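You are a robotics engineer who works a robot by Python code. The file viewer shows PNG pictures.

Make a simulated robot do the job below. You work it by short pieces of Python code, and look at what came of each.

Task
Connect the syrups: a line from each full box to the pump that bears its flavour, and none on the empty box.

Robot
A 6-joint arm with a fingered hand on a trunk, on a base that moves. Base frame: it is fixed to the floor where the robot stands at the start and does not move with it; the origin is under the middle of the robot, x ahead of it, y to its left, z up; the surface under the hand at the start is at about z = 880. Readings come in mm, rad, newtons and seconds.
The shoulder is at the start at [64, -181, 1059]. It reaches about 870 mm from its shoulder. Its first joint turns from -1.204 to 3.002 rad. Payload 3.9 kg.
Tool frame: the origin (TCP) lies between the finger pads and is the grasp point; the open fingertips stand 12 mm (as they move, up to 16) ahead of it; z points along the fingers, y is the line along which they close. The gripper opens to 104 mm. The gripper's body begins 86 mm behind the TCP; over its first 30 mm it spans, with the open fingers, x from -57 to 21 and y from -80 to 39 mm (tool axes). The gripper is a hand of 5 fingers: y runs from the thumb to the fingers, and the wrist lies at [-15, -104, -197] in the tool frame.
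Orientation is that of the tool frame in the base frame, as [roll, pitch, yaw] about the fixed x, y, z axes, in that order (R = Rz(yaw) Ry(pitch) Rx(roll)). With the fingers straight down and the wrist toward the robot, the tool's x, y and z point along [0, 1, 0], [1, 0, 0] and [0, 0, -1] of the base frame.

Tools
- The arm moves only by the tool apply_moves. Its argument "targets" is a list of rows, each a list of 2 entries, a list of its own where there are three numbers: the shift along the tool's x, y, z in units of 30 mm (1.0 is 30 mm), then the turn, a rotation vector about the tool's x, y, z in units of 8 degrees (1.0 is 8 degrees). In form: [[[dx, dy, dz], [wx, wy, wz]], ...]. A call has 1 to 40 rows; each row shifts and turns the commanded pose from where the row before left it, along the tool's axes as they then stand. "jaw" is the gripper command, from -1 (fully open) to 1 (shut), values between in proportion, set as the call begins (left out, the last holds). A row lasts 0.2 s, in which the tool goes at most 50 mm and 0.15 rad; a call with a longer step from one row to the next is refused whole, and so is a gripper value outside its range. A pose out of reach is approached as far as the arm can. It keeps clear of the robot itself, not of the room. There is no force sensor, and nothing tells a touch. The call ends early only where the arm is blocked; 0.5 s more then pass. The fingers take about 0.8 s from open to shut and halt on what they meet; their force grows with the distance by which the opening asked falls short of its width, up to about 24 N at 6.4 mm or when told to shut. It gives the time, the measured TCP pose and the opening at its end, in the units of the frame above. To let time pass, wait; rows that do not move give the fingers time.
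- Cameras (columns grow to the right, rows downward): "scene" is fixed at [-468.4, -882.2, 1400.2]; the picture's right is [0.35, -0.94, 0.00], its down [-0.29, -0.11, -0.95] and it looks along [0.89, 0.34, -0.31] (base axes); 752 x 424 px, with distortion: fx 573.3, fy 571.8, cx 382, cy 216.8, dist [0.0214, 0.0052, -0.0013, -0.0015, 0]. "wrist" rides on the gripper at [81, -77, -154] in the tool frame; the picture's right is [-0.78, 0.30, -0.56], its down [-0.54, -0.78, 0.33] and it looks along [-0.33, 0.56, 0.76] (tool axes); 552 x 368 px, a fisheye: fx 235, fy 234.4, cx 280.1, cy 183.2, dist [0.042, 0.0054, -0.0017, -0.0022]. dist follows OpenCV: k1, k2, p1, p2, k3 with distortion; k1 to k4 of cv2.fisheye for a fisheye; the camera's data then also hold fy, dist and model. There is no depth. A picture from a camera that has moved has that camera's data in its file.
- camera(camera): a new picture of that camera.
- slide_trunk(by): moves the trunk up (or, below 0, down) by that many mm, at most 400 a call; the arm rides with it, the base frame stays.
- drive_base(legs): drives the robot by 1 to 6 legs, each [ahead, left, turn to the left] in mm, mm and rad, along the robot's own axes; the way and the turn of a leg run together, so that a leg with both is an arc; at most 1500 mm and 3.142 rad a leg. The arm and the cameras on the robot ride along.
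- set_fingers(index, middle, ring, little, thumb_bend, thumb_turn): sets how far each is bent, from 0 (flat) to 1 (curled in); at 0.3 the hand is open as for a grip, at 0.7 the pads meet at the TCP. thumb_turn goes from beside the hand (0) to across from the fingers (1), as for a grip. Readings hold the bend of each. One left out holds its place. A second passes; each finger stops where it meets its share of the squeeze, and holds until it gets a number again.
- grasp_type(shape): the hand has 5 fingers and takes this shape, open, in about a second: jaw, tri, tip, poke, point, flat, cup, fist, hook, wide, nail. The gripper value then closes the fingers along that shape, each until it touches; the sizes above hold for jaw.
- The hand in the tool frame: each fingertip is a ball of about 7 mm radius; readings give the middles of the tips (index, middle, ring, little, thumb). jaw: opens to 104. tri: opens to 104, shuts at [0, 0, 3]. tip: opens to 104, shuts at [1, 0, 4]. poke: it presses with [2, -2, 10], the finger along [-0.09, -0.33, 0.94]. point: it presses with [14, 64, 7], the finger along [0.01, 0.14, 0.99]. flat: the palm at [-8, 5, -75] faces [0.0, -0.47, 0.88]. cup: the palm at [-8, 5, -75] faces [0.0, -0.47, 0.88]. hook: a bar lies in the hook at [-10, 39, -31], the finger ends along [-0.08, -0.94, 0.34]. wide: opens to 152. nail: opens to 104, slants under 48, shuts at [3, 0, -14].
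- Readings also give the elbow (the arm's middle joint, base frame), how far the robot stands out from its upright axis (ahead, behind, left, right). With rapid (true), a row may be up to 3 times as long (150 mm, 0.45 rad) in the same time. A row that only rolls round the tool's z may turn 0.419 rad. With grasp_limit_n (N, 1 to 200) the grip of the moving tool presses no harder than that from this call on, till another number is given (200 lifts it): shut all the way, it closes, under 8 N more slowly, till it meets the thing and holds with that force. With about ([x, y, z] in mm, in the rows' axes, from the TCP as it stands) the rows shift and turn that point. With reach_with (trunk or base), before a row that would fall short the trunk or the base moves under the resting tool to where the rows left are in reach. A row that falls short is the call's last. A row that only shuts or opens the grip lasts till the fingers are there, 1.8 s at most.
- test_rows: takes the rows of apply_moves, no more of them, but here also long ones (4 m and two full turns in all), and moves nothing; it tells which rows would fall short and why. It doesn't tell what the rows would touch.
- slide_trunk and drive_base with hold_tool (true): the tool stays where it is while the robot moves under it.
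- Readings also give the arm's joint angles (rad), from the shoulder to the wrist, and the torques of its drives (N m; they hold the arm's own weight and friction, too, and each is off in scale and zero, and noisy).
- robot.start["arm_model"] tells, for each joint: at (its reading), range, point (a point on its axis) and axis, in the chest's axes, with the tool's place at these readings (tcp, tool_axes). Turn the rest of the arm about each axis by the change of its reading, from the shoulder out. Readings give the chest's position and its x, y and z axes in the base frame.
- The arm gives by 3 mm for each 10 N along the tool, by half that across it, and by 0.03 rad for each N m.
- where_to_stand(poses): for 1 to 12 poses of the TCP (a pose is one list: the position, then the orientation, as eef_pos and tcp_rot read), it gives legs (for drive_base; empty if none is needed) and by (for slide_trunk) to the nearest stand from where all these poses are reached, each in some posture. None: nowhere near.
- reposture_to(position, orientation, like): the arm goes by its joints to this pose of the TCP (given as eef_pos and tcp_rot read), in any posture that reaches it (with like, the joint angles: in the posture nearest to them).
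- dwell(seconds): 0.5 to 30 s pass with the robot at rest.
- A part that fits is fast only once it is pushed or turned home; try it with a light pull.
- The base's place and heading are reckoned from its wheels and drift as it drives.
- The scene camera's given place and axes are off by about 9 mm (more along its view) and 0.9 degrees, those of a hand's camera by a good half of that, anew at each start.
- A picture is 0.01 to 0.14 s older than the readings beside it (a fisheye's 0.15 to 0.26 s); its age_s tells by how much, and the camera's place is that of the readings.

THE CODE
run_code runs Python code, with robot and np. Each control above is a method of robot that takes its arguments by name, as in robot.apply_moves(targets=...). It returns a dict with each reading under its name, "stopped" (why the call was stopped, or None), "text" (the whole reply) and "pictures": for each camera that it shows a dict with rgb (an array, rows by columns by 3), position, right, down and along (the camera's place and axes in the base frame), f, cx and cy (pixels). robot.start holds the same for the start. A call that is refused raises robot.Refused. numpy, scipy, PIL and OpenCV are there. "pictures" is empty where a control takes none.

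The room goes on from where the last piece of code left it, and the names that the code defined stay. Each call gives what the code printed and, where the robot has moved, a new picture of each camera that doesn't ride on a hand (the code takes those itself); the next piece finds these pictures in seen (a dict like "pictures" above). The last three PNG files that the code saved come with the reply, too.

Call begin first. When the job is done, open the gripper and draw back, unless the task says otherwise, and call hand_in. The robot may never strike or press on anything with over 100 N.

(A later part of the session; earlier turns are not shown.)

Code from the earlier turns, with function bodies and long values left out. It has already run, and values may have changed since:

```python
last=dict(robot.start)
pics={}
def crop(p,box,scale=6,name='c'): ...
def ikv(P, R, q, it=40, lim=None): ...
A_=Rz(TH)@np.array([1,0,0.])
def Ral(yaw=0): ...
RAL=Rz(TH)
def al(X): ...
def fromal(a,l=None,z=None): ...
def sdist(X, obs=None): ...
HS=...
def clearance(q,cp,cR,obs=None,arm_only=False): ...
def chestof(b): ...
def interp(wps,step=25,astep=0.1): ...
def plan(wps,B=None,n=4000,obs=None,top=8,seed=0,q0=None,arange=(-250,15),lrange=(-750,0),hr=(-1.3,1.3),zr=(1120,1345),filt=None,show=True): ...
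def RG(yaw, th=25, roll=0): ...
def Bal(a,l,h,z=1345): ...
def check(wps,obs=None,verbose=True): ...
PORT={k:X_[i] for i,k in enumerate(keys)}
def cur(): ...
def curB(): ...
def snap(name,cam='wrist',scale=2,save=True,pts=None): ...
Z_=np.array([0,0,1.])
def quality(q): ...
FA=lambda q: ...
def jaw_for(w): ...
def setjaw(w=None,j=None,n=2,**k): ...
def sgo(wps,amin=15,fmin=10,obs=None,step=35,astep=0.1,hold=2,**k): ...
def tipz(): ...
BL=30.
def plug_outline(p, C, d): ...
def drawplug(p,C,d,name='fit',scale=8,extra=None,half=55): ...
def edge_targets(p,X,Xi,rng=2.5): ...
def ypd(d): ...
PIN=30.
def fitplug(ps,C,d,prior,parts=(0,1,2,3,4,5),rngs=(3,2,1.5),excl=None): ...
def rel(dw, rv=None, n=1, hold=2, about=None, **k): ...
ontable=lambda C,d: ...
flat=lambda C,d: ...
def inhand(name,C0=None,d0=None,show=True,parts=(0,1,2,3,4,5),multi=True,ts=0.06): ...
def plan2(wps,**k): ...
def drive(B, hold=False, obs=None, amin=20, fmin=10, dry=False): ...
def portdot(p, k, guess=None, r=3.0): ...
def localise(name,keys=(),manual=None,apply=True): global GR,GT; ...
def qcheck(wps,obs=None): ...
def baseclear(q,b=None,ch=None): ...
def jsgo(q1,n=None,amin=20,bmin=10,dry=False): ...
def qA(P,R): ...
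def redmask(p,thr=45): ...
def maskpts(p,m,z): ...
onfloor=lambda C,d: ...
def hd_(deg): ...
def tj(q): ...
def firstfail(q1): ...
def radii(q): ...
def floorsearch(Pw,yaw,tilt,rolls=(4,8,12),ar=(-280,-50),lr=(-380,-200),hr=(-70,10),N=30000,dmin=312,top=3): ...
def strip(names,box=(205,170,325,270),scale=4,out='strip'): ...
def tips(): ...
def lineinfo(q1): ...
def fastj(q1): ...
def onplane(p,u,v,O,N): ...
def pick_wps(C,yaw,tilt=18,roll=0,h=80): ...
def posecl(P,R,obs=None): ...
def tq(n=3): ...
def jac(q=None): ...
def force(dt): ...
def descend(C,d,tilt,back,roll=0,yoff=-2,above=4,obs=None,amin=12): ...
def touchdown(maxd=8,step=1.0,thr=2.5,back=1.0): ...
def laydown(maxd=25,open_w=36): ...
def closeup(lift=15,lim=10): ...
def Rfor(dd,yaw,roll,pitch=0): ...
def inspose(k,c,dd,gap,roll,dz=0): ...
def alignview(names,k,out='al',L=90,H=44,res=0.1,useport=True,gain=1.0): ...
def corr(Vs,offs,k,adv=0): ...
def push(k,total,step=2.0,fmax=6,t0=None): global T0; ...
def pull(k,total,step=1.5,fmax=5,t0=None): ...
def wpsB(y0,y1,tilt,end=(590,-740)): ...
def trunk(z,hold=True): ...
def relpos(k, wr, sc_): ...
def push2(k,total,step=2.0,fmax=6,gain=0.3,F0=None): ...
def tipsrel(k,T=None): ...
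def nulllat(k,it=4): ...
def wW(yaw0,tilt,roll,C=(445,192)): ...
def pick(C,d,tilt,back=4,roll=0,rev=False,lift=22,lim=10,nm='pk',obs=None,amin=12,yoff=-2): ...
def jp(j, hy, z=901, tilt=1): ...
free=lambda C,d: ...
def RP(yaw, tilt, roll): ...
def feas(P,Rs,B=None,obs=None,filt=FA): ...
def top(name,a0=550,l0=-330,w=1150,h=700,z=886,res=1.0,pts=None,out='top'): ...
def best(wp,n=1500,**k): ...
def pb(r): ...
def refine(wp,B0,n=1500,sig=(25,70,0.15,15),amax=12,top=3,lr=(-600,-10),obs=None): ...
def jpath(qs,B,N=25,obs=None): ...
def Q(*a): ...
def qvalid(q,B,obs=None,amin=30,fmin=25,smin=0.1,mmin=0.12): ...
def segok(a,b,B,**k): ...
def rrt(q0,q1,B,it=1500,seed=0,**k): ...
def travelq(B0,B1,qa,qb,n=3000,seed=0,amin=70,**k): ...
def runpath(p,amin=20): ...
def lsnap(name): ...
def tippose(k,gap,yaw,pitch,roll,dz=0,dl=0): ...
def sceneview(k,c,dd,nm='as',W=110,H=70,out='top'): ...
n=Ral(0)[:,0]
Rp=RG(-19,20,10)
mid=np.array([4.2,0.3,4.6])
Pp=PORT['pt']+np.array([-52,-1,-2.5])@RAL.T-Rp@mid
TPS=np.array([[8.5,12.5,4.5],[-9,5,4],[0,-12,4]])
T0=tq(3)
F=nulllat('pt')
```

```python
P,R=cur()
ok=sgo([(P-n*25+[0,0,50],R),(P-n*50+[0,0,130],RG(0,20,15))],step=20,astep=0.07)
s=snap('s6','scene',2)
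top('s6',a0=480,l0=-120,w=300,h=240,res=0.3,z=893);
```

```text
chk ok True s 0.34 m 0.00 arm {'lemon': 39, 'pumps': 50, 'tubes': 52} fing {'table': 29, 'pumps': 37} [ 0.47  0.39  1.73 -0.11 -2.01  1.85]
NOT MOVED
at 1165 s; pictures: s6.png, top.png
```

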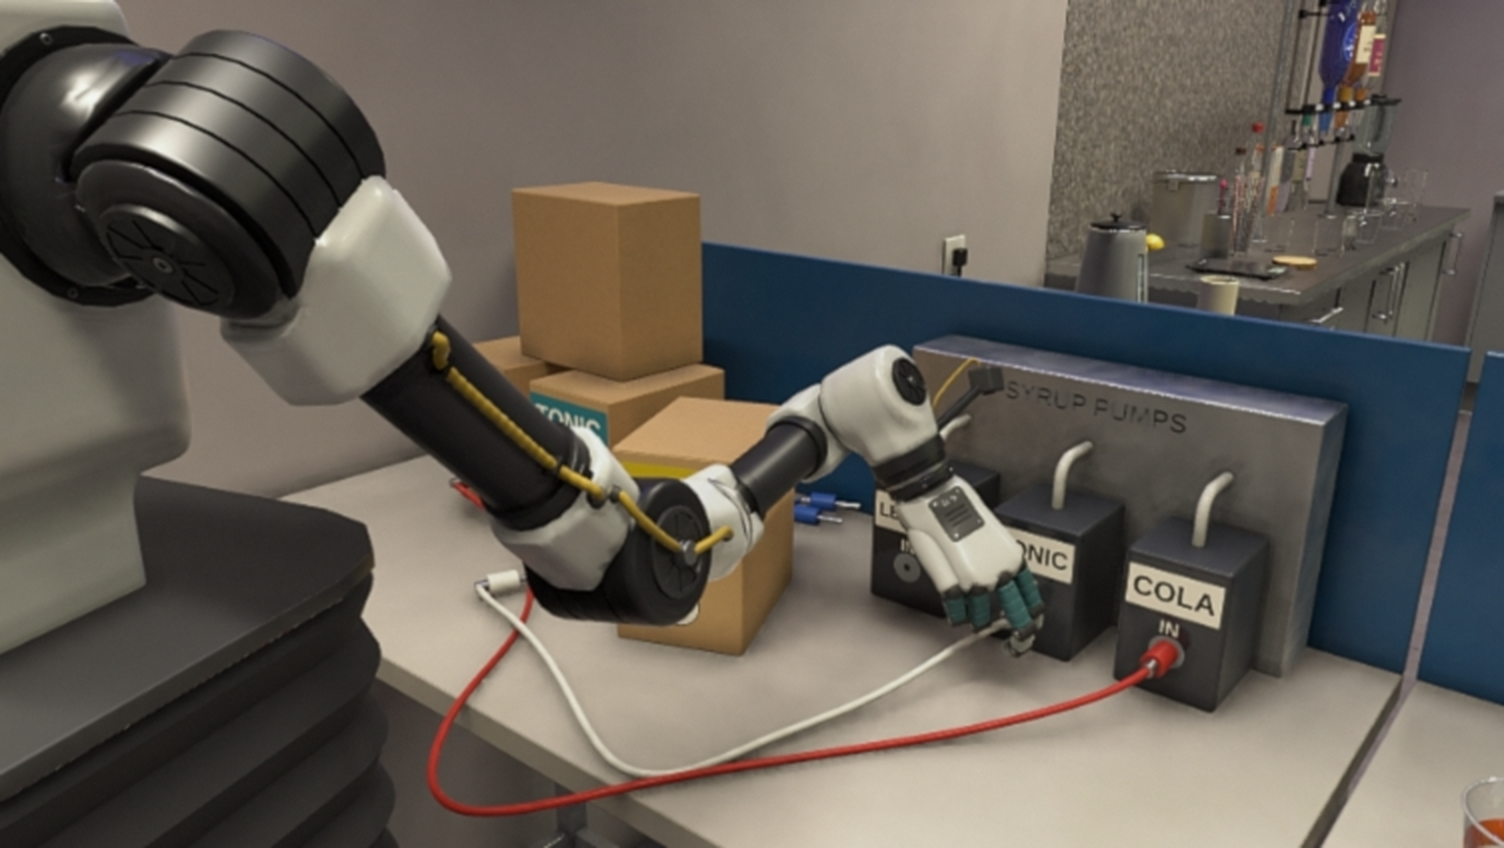

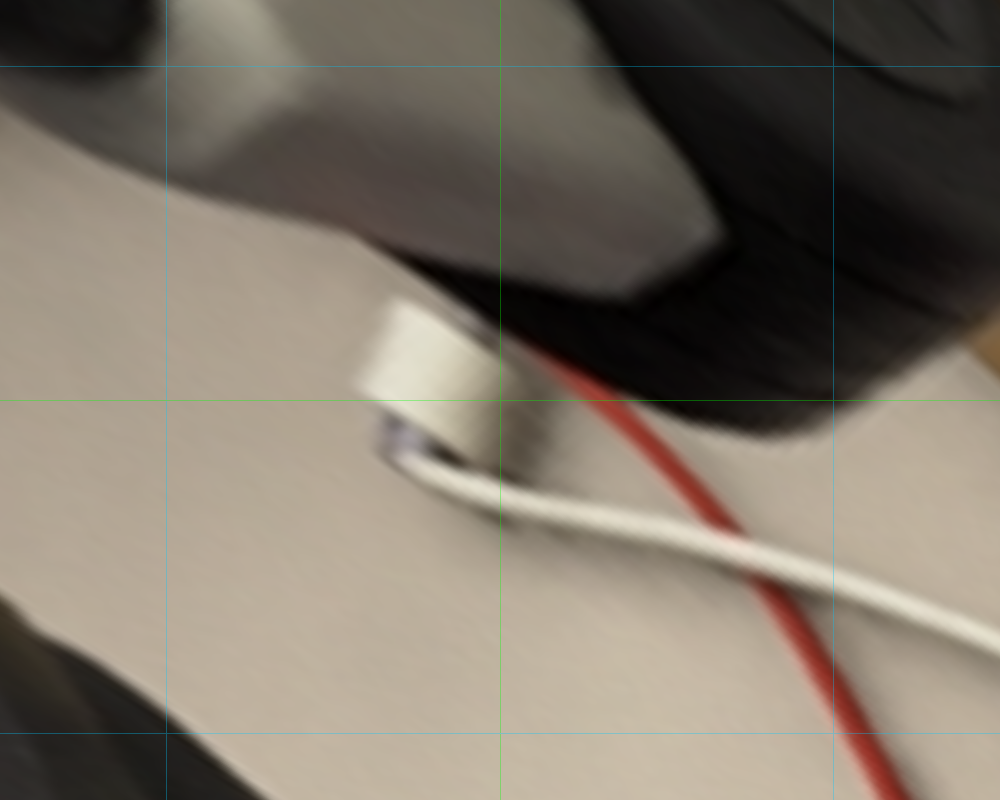

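```python
ok=sgo([(P-n*15+[0,0,55],R)],step=20,astep=0.07)
def fullchk(wp,B,q0,obs=None):
    cp,cR=chestof(np.array(B)[None]);q=np.array(q0,float);qs=[]
    for P,R in interp(wp):
        qq,e=ikv((cR[0].T@(P-cp[0]))[None],(cR[0].T@R)[None],q[None],it=10);q=qq[0];qs.append(q)
    qs=np.array(qs);N=len(qs);c=clearance(qs,np.tile(cp[0],(N,1)),np.tile(cR[0],(N,1,1)),obs)
    print('   full',{k:int(v.min()) for k,v in c.items() if v.min()<50})
for tilt,roll in [(3,15),(3,25),(6,15),(6,25),(9,25)]:
    wp=pick_wps((486,-102),-27,tilt,2,h=50)+[(PORT['bt']-A_*90,RG(0,tilt,roll)),(PORT['bt']-A_*30,RG(0,tilt,roll)),(PORT['bt']-A_*55,RG(-19,25,12)),(PORT['bt']-A_*35,RG(-19,25,12))]
    r=best(wp,n=5000,lrange=(-500,-10));print(tilt,roll,pb(r))
    if r: fullchk(wp,r[0],r[1])
```

```text
chk ok True s 0.34 m 0.17 arm {'lemon': 39, 'pumps': 50, 'tubes': 52} fing {'table': 29, 'pumps': 37} [ 0.58  0.24  1.28 -0.39 -1.84  2.13]
 at [ 651.1 -564.   989.9] err [-0.1 -1.  -0.1] rot err deg [0. 0. 0.] w 52.8
3 15 sc 0.23 base [-91. -10.] h -0.21 z 1312 q [ 0.83 -0.3   0.71 -0.79 -1.57  2.45]
   full {'table': 37, 'cola': 45, 'tonic': -23, 'empty': -2}
3 25 sc 0.23 base [-91. -10.] h -0.21 z 1312 q [ 0.83 -0.3   0.71 -0.79 -1.57  2.45]
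   full {'table': 37, 'cola': 45, 'tonic': -23, 'empty': -2}
6 15 sc 0.29 base [-127.  -10.] h 0.05 z 1345 q [ 0.78 -0.03  0.73 -0.6  -1.56  2.51]
   full {'table': 36, 'tonic': -15, 'empty': 6}
6 25 sc 0.29 base [-127.  -10.] h 0.05 z 1345 q [ 0.78 -0.03  0.73 -0.6  -1.56  2.51]
   full {'table': 36, 'tonic': -15, 'empty': 6}
9 25 sc 0.33 base [-219.  -10.] h 0.50 z 1345 q [ 0.7   0.5   0.7  -0.2  -1.56  2.58]
   full {'table': 34, 'tonic': -8, 'empty': 14}
at 1166 s; pictures: scene
```

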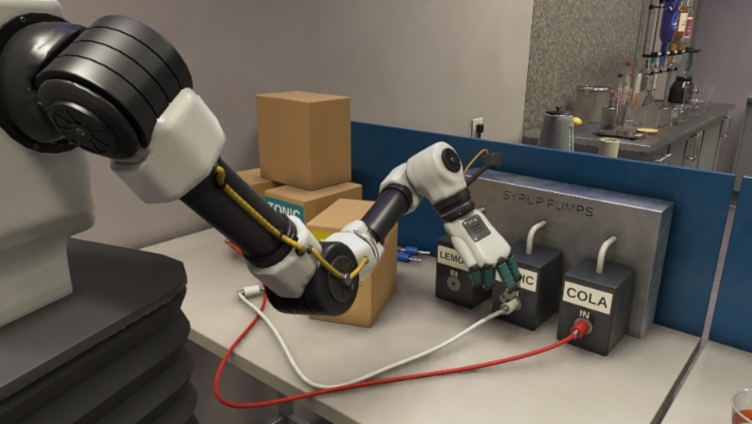

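```python
print(HS)
def pc(P,R,obs=None):
    X=HS[:,:3]@R.T+P;d=sdist(X[None],obs);return {k:(int((v[0]-HS[:,3]).min()),int((v[0]-HS[:,3]).argmin())) for k,v in d.items() if (v[0]-HS[:,3]).min()<30}
for yaw in (-27,-15,-5,5):
    for tilt in (4,9,14): print('pick',yaw,tilt,pc(fromal(484,-101,893),RG(yaw,tilt,0)))
for tilt in (3,6,9,12):
    for roll in (10,20,30): print('ins',tilt,roll,pc(PORT['bt']-A_*31,RG(0,tilt,roll)))
for tilt in (15,20,25,30): print('push',tilt,pc(PORT['bt']-A_*38,RG(-19,tilt,10)))
```

```text
[[ -15. -104. -197.   58.]
 [ -15.  -72. -157.   45.]
 [ -17.  -40. -118.   42.]
 [ -17.   -5.  -90.   42.]
 [ -17.   20.  -68.   40.]
 [  82.  -77. -153.   25.]
 [  50.  -77. -155.   22.]
 [   0.  -35.  -70.   24.]]
pick -27 4 {'tonic': (-21, 5)}
pick -27 9 {'tonic': (-8, 5)}
pick -27 14 {'tonic': (4, 5)}
pick -15 4 {'tonic': (-11, 5)}
pick -15 9 {'tonic': (1, 5)}
pick -15 14 {'tonic': (15, 5)}
pick -5 4 {'tonic': (0, 5)}
pick -5 9 {'tonic': (14, 5)}
pick -5 14 {'tonic': (28, 5)}
pick 5 4 {'tonic': (17, 5)}
pick 5 9 {'tonic': (29, 5)}
pick 5 14 {}
ins 3 10 {'tonic': (1, 5), 'empty': (-1, 5)}
ins 3 20 {'tonic': (6, 5), 'empty': (-1, 5)}
ins 3 30 {'tonic': (7, 5), 'empty': (-1, 5)}
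ins 6 10 {'tonic': (4, 5), 'empty': (7, 5)}
ins 6 20 {'tonic': (10, 5), 'empty': (7, 5)}
ins 6 30 {'tonic': (10, 5), 'empty': (7, 5)}
ins 9 10 {'tonic': (7, 5), 'empty': (15, 5)}
ins 9 20 {'tonic': (13, 5), 'empty': (15, 5)}
ins 9 30 {'tonic': (13, 5), 'empty': (15, 5)}
ins 12 10 {'tonic': (10, 5), 'empty': (24, 5)}
ins 12 20 {'tonic': (15, 5), 'empty': (24, 5)}
ins 12 30 {'tonic': (15, 5), 'empty': (24, 5)}
push 15 {'tonic': (12, 5), 'empty': (27, 5)}
push 20 {'tonic': (15, 5)}
push 25 {'tonic': (19, 5)}
push 30 {'tonic': (26, 5)}
at 1166 s; pictures: none, as the robot has not moved
```

```python
wp=pick_wps((484,-101),-3,9,0,h=60)+[(PORT['bt']-A_*110,RG(0,9,20)),(PORT['bt']-A_*30,RG(0,9,20)),(PORT['bt']-A_*60,RG(-19,25,12)),(PORT['bt']-A_*35,RG(-19,25,12))]
r=plan2(wp,arange=(-290,15),lrange=(-400,-10),n=6000)
r=refine(wp,Bal(-180,-40,0.3),sig=(50,50,0.15,20))
```

```text
a,l [-141.6  -10. ] h -0.01 z 1337 | sc 0.81 s 0.14 m 0.24 cl 49 [ 0.76 -0.11  0.88 -0.73 -1.77  1.98] [ 0.92 -0.08  0.49 -0.63 -1.47  2.56]
a,l [-134.5  -19.6] h -0.04 z 1333 | sc 0.81 s 0.14 m 0.23 cl 49 [ 0.77 -0.17  0.86 -0.77 -1.77  1.98] [ 0.93 -0.13  0.47 -0.66 -1.48  2.57]
a,l [-143.9  -37.2] h 0.06 z 1345 | sc 0.76 s 0.14 m 0.22 cl 49 [ 0.75 -0.09  0.86 -0.71 -1.79  2.04] [ 0.92 -0.05  0.46 -0.61 -1.48  2.61]
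a,l [-153.4  -10. ] h 0.06 z 1343 | sc 0.78 s 0.13 m 0.23 cl 49 [ 0.74 -0.03  0.89 -0.67 -1.78  2.  ] [ 0.91  0.    0.49 -0.58 -1.47  2.57]
a,l [-141.5  -10. ] h 0.05 z 1345 | sc 0.75 s 0.18 m 0.21 cl 49 [ 0.71 -0.05  0.94 -0.69 -1.8   1.99] [ 0.85 -0.02  0.6  -0.59 -1.51  2.54]
a,l [-137.   -53.7] h 0.06 z 1345 | sc 0.73 s 0.14 m 0.21 cl 49 [ 0.75 -0.12  0.86 -0.73 -1.8   2.05] [ 0.92 -0.08  0.46 -0.63 -1.49  2.63]
at 1166 s; pictures: none, as the robot has not moved
```

```python
Bn=Bal(-150,-20,0.06)
hov=[(fromal(450,-101,1000),RG(0,12,0))]+pick_wps((484,-101),-3,9,0,h=60)
r=plan(hov,B=Bn,n=200,filt=FA,top=2);qH=r[0][1]
def goto_stand(Bn,qH,amin=35,fmin=28,tries=6,dry=False,tamin=70,**k):
    qc=np.array(last['joint angles']);qs=travelq(curB(),Bn,qc,qH,n=6000,amin=tamin,**k);print(len(qs),'travel poses')
    for qT in qs[:tries]:
        p1=rrt(qc,qT,curB(),amin=amin,fmin=fmin,it=300,**k)
        p2=rrt(qT,qH,Bn,amin=amin,fmin=fmin,it=300,**k) if p1 else None
        if p1 and p2:
            print(qT.round(2));jpath(p1,curB());jpath(p2,Bn)
            if dry:return False
            return runpath(p1) and drive(Bn)
    return False
ok=goto_stand(Bn,qH)
lsnap('w13');
```

```text
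a,l [-150.  -20.] h 0.06 z 1345 | sc 0.48 s 0.22 m 0.12 cl 91 [ 0.62 -0.1   1.24 -0.79 -1.89  1.85] [ 0.74 -0.05  0.82 -0.68 -1.73  2.05]
305 travel poses
goal invalid
goal invalid
goal invalid
goal invalid
goal invalid
goal invalid
at 1166 s; pictures: w13.png
```

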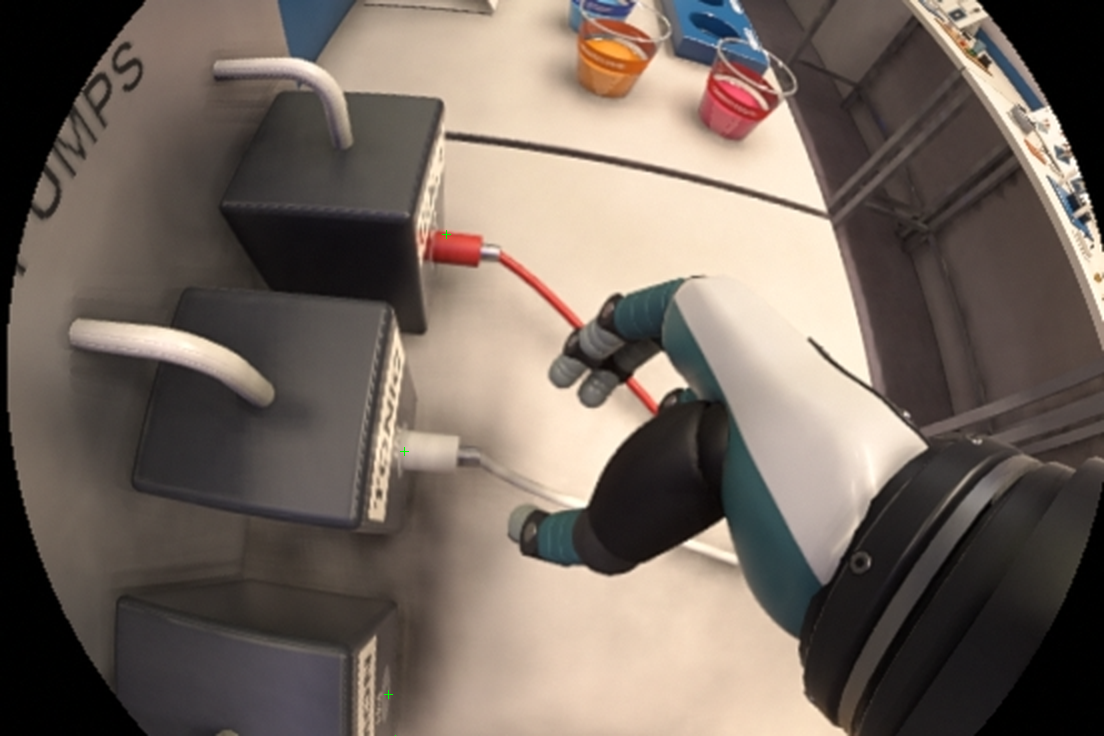

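```python
hov=[(fromal(460,-101,990),RG(0,22,0))]+pick_wps((484,-101),-3,9,0,h=60)
r=plan(hov,B=Bn,n=200,filt=FA,top=2);qH=r[0][1];print(qvalid(qH,Bn))
ok=goto_stand(Bn,qH)
lsnap('w13');
```

```text
a,l [-150.  -20.] h 0.06 z 1345 | sc 0.82 s 0.22 m 0.23 cl 91 [ 0.53 -0.12  1.3  -0.85 -1.74  1.96] [ 0.74 -0.05  0.82 -0.68 -1.73  2.05]
[ True]
370 travel poses
[ 0.6  0.1  0.   1.6 -0.8 -1.7  1.7]
 seg {} f {'pumps': 49} s 0.39 m 0.17 det -1.43 -1.34 end [ 670. -527. 1155.] zmin 994.0
 seg {} f {'lemon': 51} s 0.43 m 0.27 det -1.58 -1.34 end [ 460. -101.  990.] zmin 990.0
 jchk {'lemon': 66, 'pumps': 78} s 0.39 m 0.17 det -1.43 -1.34 tcp end [ 672.5 -521.1 1152.8] zmin 992.0
 at [ 674.2 -521.4 1149.8] [0.623, 0.106, 0.0, 1.557, -0.806, -1.691, 1.724] None []
 drive chk s 0.47 m 0.32 {} {} tcp end [ 515.4 -193.7 1154.5] [ 0.62  0.11  1.56 -0.81 -1.69  1.72]
 base [-154.   -10.7] 0.061 tcp [ 516.4 -187.9 1151.2] stop None w 52.8
at 1171 s; pictures: scene, w13.png
```

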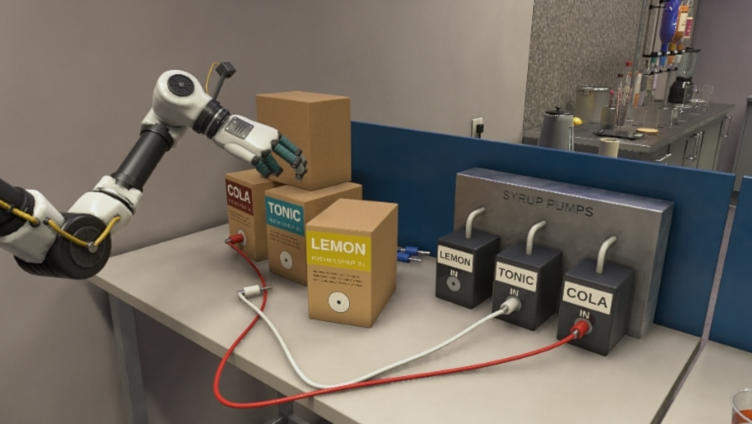

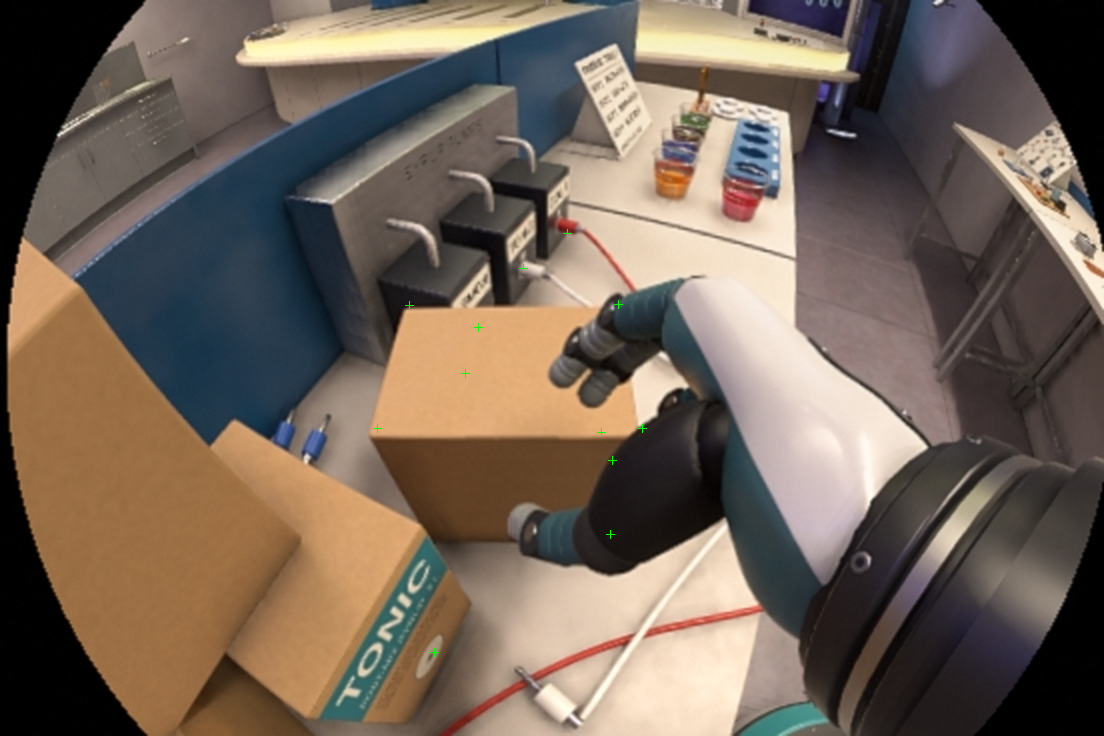

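```python
localise('w13',keys=('bt',),manual={'Ltbr':(405,308),'Ltbl':(369,436),'Ttfr':(422,526),'Tbfr':(471,602),'Ttbr':(235,420),'rBj':(584,231)})
r=plan(hov,B=curB(),n=200,filt=FA,top=1);qH=r[0][1]
p2=rrt(last['joint angles'],qH,curB(),amin=35,fmin=28,it=300)
if p2: runpath(p2)
setjaw(44,n=2)
lsnap('w14');
localise('w14',keys=('bt',))
top('w14',a0=490,l0=-110,w=200,h=200,res=0.25,z=893);
```

```text
bt sc 0.83 off [-0.   4.9  2.8]
 localise base shift [-1.2 -7.4  0.4] yaw 0.15 tcp shift [-0.7 -5.7  0.4] res px [[-0.2, 0.3], [0.2, 0.5], [1.2, -0.9], [0.4, -0.7], [0.1, 0.1], [-0.0, -0.6], [-1.0, 0.1]]
a,l [-155.2  -18.1] h 0.06 z 1349 | sc 0.86 s 0.20 m 0.24 cl 91 [ 0.54 -0.1   1.27 -0.83 -1.73  1.97] [ 0.76 -0.04  0.78 -0.67 -1.71  2.07]
 jchk {'lemon': 77} s 0.42 m 0.28 det -1.59 -1.34 tcp end [ 463.1 -103.2  988.4] zmin 988.0
 at [ 463.  -104.6  985.1] [0.538, -0.101, 0.0, 1.272, -0.834, -1.721, 1.974] None []
 jaw w 46.9 [9.5, 30.3, 4.2] [-9.0, 29.0, 4.5] [-0.1, -31.4, 2.7]
   bt sc 0.91 off [-0.  -1.8  0.8]
 localise base shift [-0.4  1.3 -0. ] yaw 0.06 tcp shift [-0.4  1.9 -0. ] res px [[-0.0, 0.0]]
at 1175 s; pictures: scene, w14.png, top.png
```

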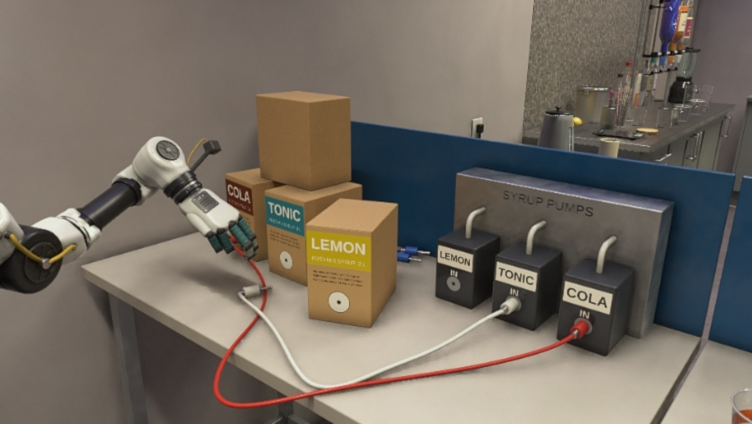

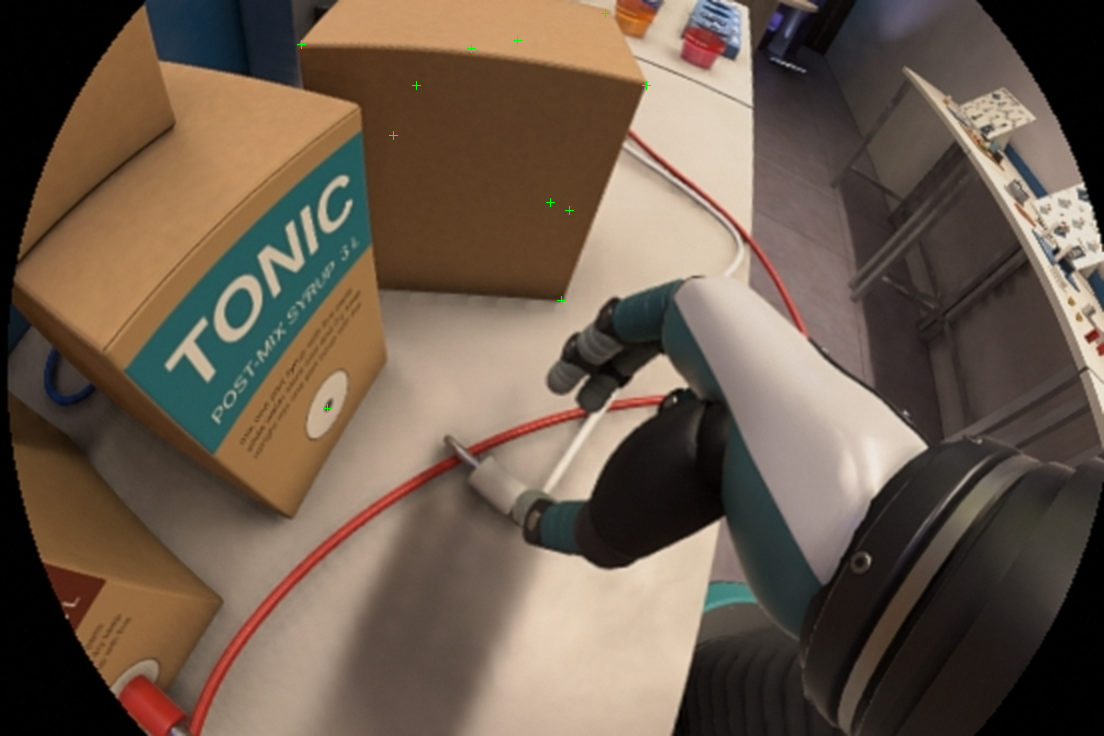

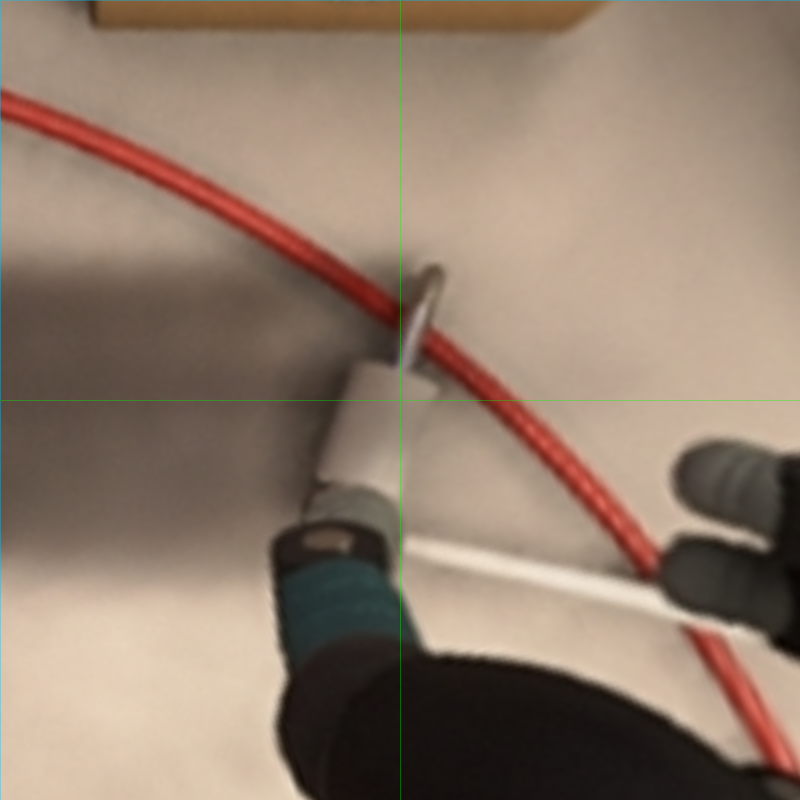

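```python
C,d,e=fitplug(['w14'],fromal(482,-104,893),Ral(-20)[:,0],ontable,rngs=(3,2,1.5),parts=(0,1,2,3));print(al(C),ypd(d),e)
setjaw(32,n=2)
ok=descend(C,Ral(-9)[:,0],9,4,roll=0,yoff=-0.5,above=8,amin=6)
robot.dwell(seconds=0.5)
snap('pk0','wrist',save=False);crop(pics['pk0'],(210,160,330,280),8,'c1')
C1,d1,e=fitplug(['pk0'],C,d,ontable);print(al(C1),ypd(d1),e);tips()
top('pk0',a0=490,l0=-110,w=140,h=140,res=0.2,z=890,pts=np.array([np.r_[(cur()[1]@t+cur()[0])[:2],890] for t in np.array(last['fingertips'])[[0,1,4]]]));
```

```text
[ 482.2 -104.1  892.5] (-20.6, -0.0) 0.26
 jaw w 31.1 [8.1, 20.9, 3.4] [-9.1, 21.0, 3.2] [-0.2, -20.4, 2.0]
 chk ok True s 0.20 m 0.22 arm {'table': 45, 'cola': 59, 'tonic': 13} fing {'table': 5, 'apron': 39} [ 0.79 -0.04  0.62 -0.64 -1.68  2.23]
 at [ 479.5 -104.2  901.5] err [ 1.3 -0.2 -0.6] rot err deg [-0.   0.4 -0.1] w 32.6
[ 482.9 -104.3  892.7] (-20.7, -0.0) 0.21
 w 32.6 [9.5, 22.5, 3.2] [-9.8, 23.4, 4.0] [0.1, -24.3, 3.0]
at 1179 s; pictures: scene, c1.png, top.png
```

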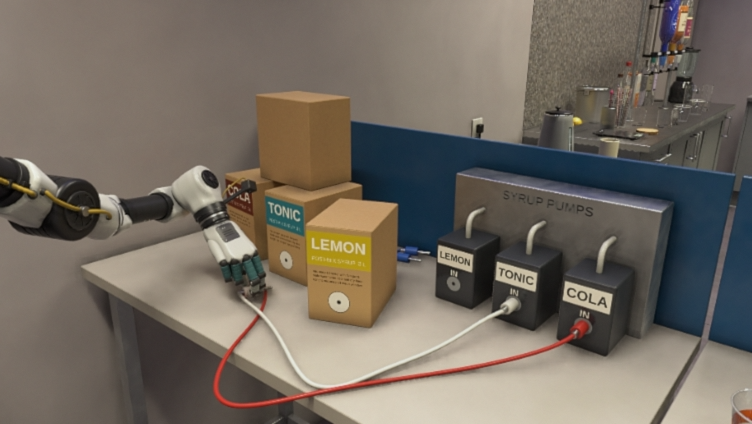

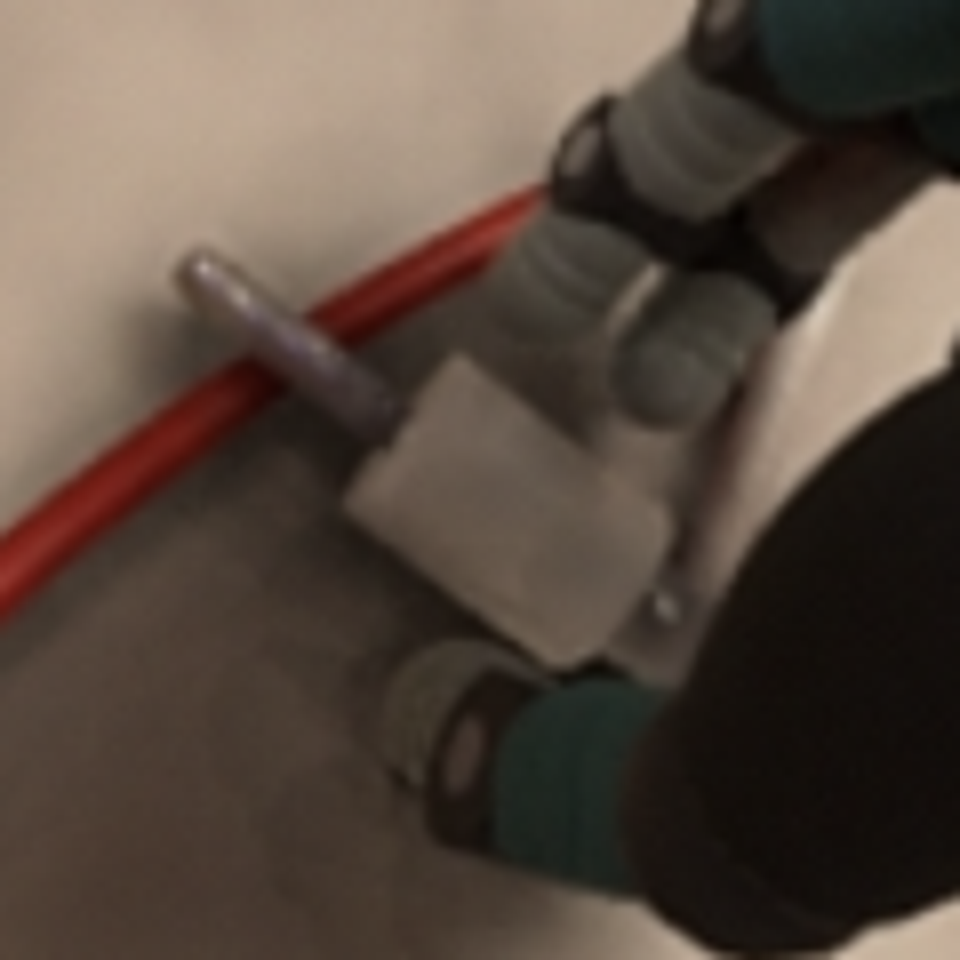

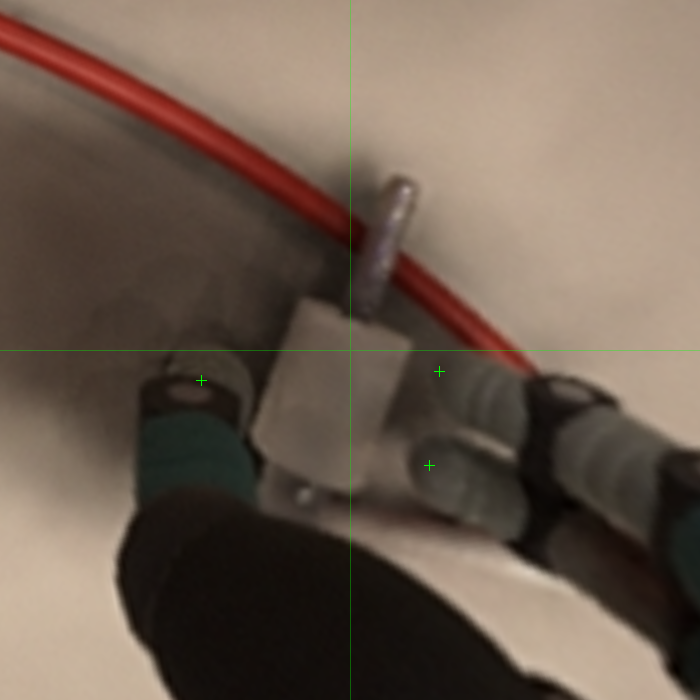

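```python
rel([0,0,-4]);touchdown(maxd=9,thr=2.3,back=0.0)
closeup(28,10)
robot.dwell(seconds=0.5)
snap('pk',save=True);tips();TILT=9
c,dd=inhand('pk',C0=np.array([4.,-1,3]),d0=np.array([np.cos(.157),0,np.sin(.157)]))
```

```text
down 1.0 F [-0.1  0.2 -0. ] z 896.8
  down 2.0 F [-0.2  0.2 -0. ] z 894.4
  down 3.0 F [ 0.2 -0.3 -0.6] z 894.5
  down 4.0 F [-0.2  0.4  0.6] z 893.4
  down 5.0 F [-0.3  0.   2.1] z 893.4
  down 6.0 F [-0.6 -0.5  3.7] z 893.4
 jaw w 22.2 [8.9, 18.4, 3.3] [-8.3, 16.6, 2.3] [0.0, -15.2, 1.6]
 jaw w 21.8 [7.8, 18.1, 3.5] [-8.3, 16.6, 2.3] [-1.0, -14.4, 1.7]
 w 21.2 [7.9, 18.0, 4.1] [-9.6, 16.8, 4.2] [0.1, -15.1, 1.6]
 in hand C [ 0.3 -0.7 -0.2] tilt 6.7 side 5.1 tip [44.8  3.3  5. ] e 0.09 | world tip [ 524.1 -114.8  921.7] (-14.2, 2.0)
at 1193 s; pictures: scene, pk.png, fit.png
```

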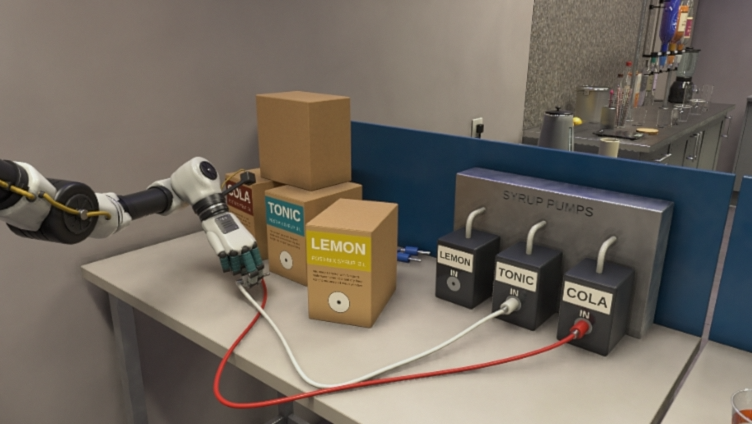

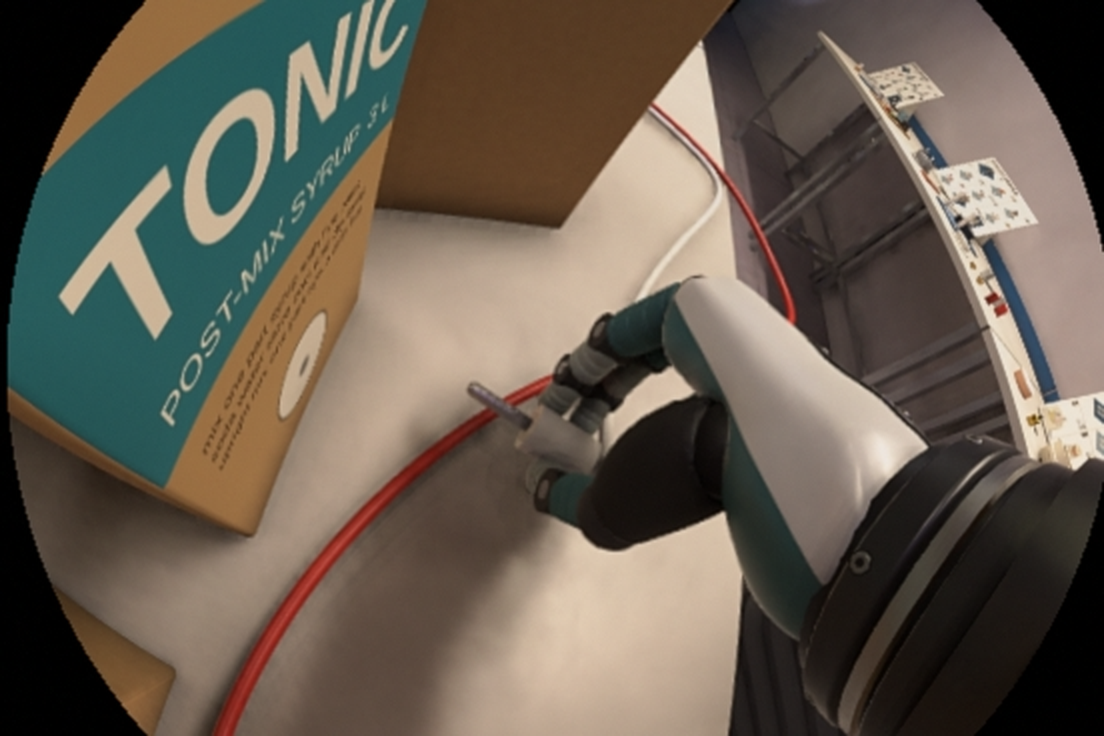

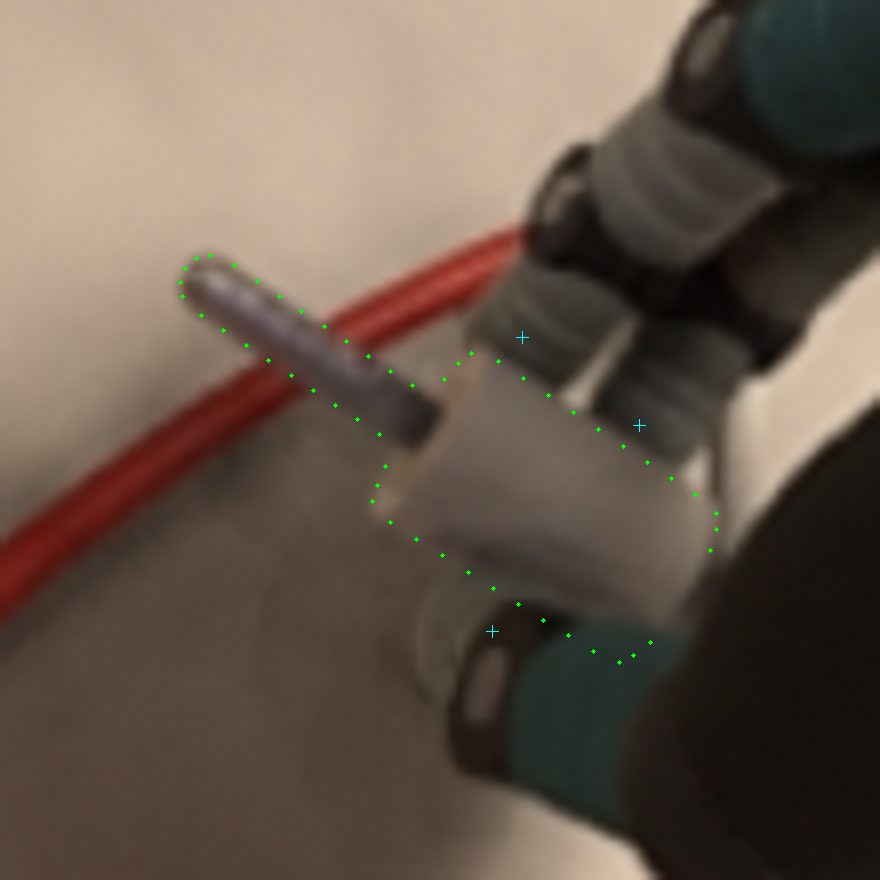

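```python
tipT=c+dd*(BL/2+PIN)
ok=sgo([tippose('bt',55,-20,2,8,dz=2)],step=8,astep=0.05,amin=8,fmin=5)
robot.dwell(seconds=0.5)
snap('as','scene',save=False);snap('cw','wrist',save=False)
localise('cw',keys=('bt',))
c,dd=inhand('cw',C0=c,d0=dd,multi=False)
U,V=sceneview('bt',c,dd)
```

```text
chk ok True s 0.23 m 0.25 arm {'tonic': 16} fing {'table': 22} [ 0.82 -0.05  0.72 -0.52 -1.75  2.29]
 at [486.3 -79.3 929. ] err [-0.3  0.9  1. ] rot err deg [ 0.5 -0.1 -0.2] w 18.7
   bt sc 0.82 off [-0.   2.7  8.6]
 localise base shift [-1.5  0.1 -0. ] yaw -0.00 tcp shift [-1.5  0.1 -0. ] res px [[0.0, 0.0]]
 in hand C [-0.  -0.8  4.9] tilt 5.6 side 6.1 tip [44.5  4.   9.3] e 0.27 | world tip [527.7 -94.4 926.5] (-21.4, 2.9)
tip [-56.5   0.5  -1.5]
U [ 0.79 -0.61  0.  ] V [-0.24 -0.3  -0.92]
at 1195 s; pictures: scene, fit.png, top.png
```

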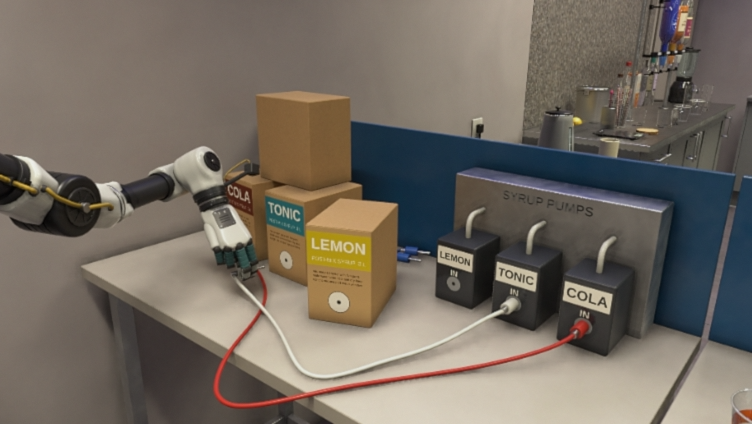

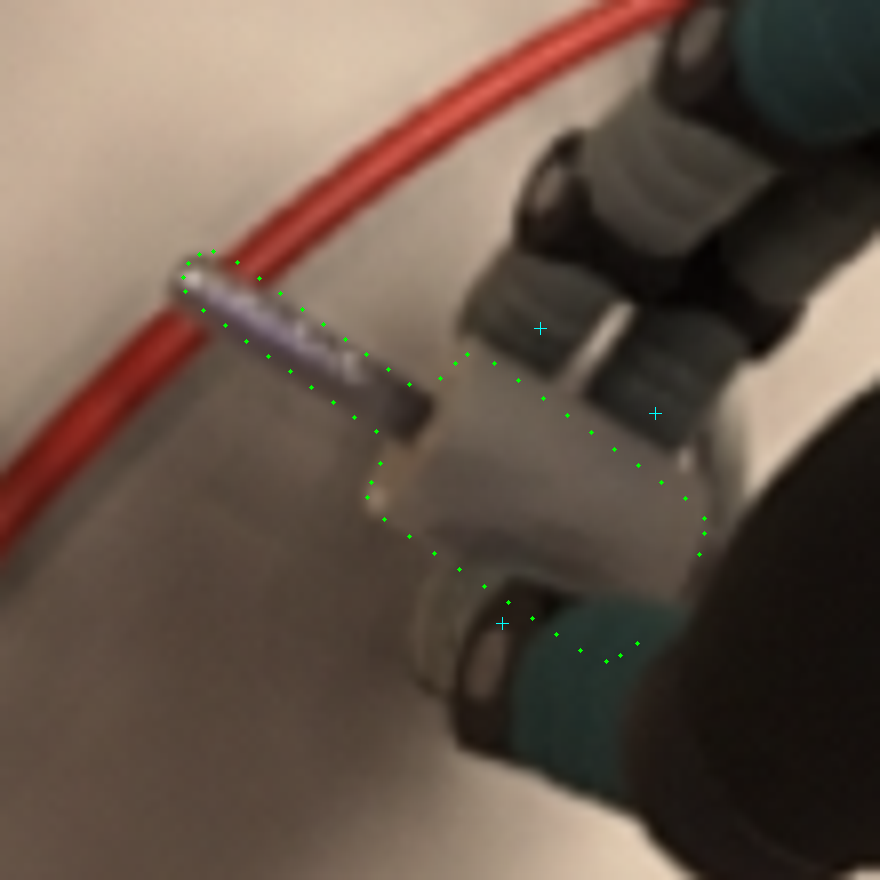

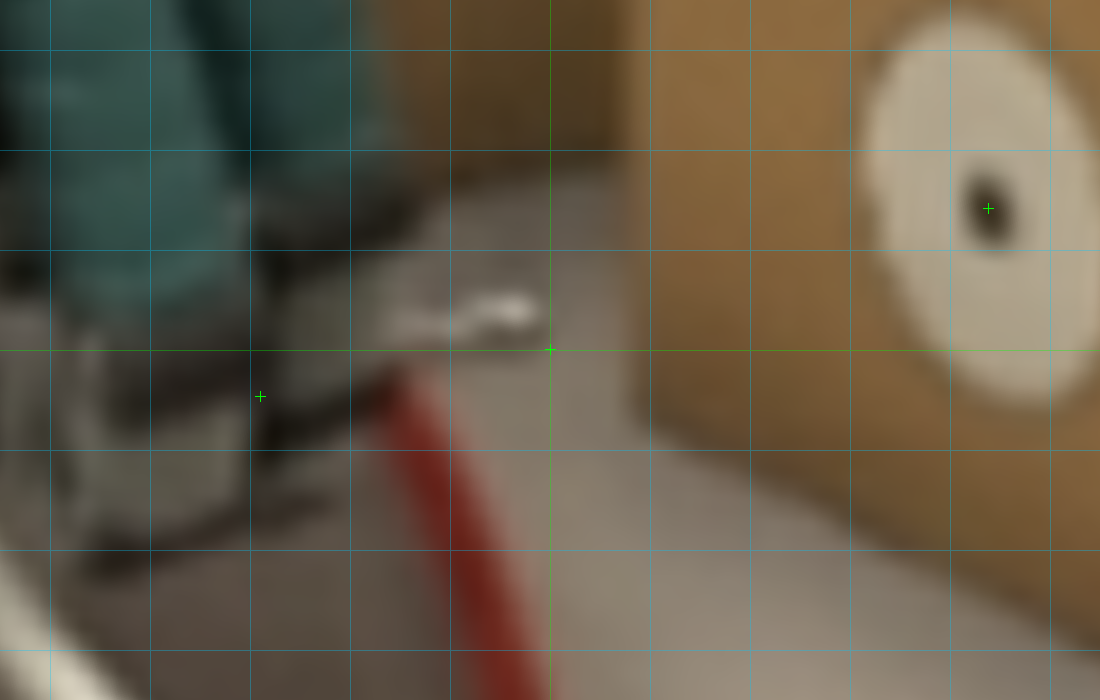

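```python
def dvec(tilt,side):
    v=np.array([np.cos(np.radians(tilt)),np.tan(np.radians(side)),np.sin(np.radians(tilt))]);return v/np.linalg.norm(v)
c=np.array([0.3,-1.2,1.3]);dd=dvec(6.5,5);tipT=c+dd*45;print(tipT)
ROLL=18
ok=sgo([tippose('bt',50,0,0,ROLL),tippose('bt',36,0,0,ROLL)],step=8,astep=0.05,amin=6,fmin=5)
check([tippose('bt',-18,0,0,ROLL)])
robot.dwell(seconds=0.5)
snap('aw','wrist',2);snap('as','scene',save=False)
Vs=alignview(['aw','as'],'bt',L=100)
```

```text
[44.8  2.7  6.4]
 chk ok True s 0.23 m 0.25 arm {'tonic': 23} fing {'table': 26} [ 0.71  0.06  0.97 -0.31 -1.66  1.87]
 at [503.4 -97.4 926.5] err [ 0.5 -0.9 -2.3] rot err deg [-0.4 -0.2  0.2] w 18.6
 chk ok True s 0.11 m 0.35 arm {'tonic': 13, 'empty': 13} fing {'table': 25, 'tonic': 7} [ 1.    0.08  0.43 -0.31 -1.41  1.92]
aw V(down) [ 0.   -0.99  0.17] hole [-0.  -1.6 -7. ] 0.79
as V(down) [-0.   -0.47 -0.89] hole [-0.  -0.1 -0.4] 0.88
at 1198 s; pictures: scene, aw.png, al.png
```

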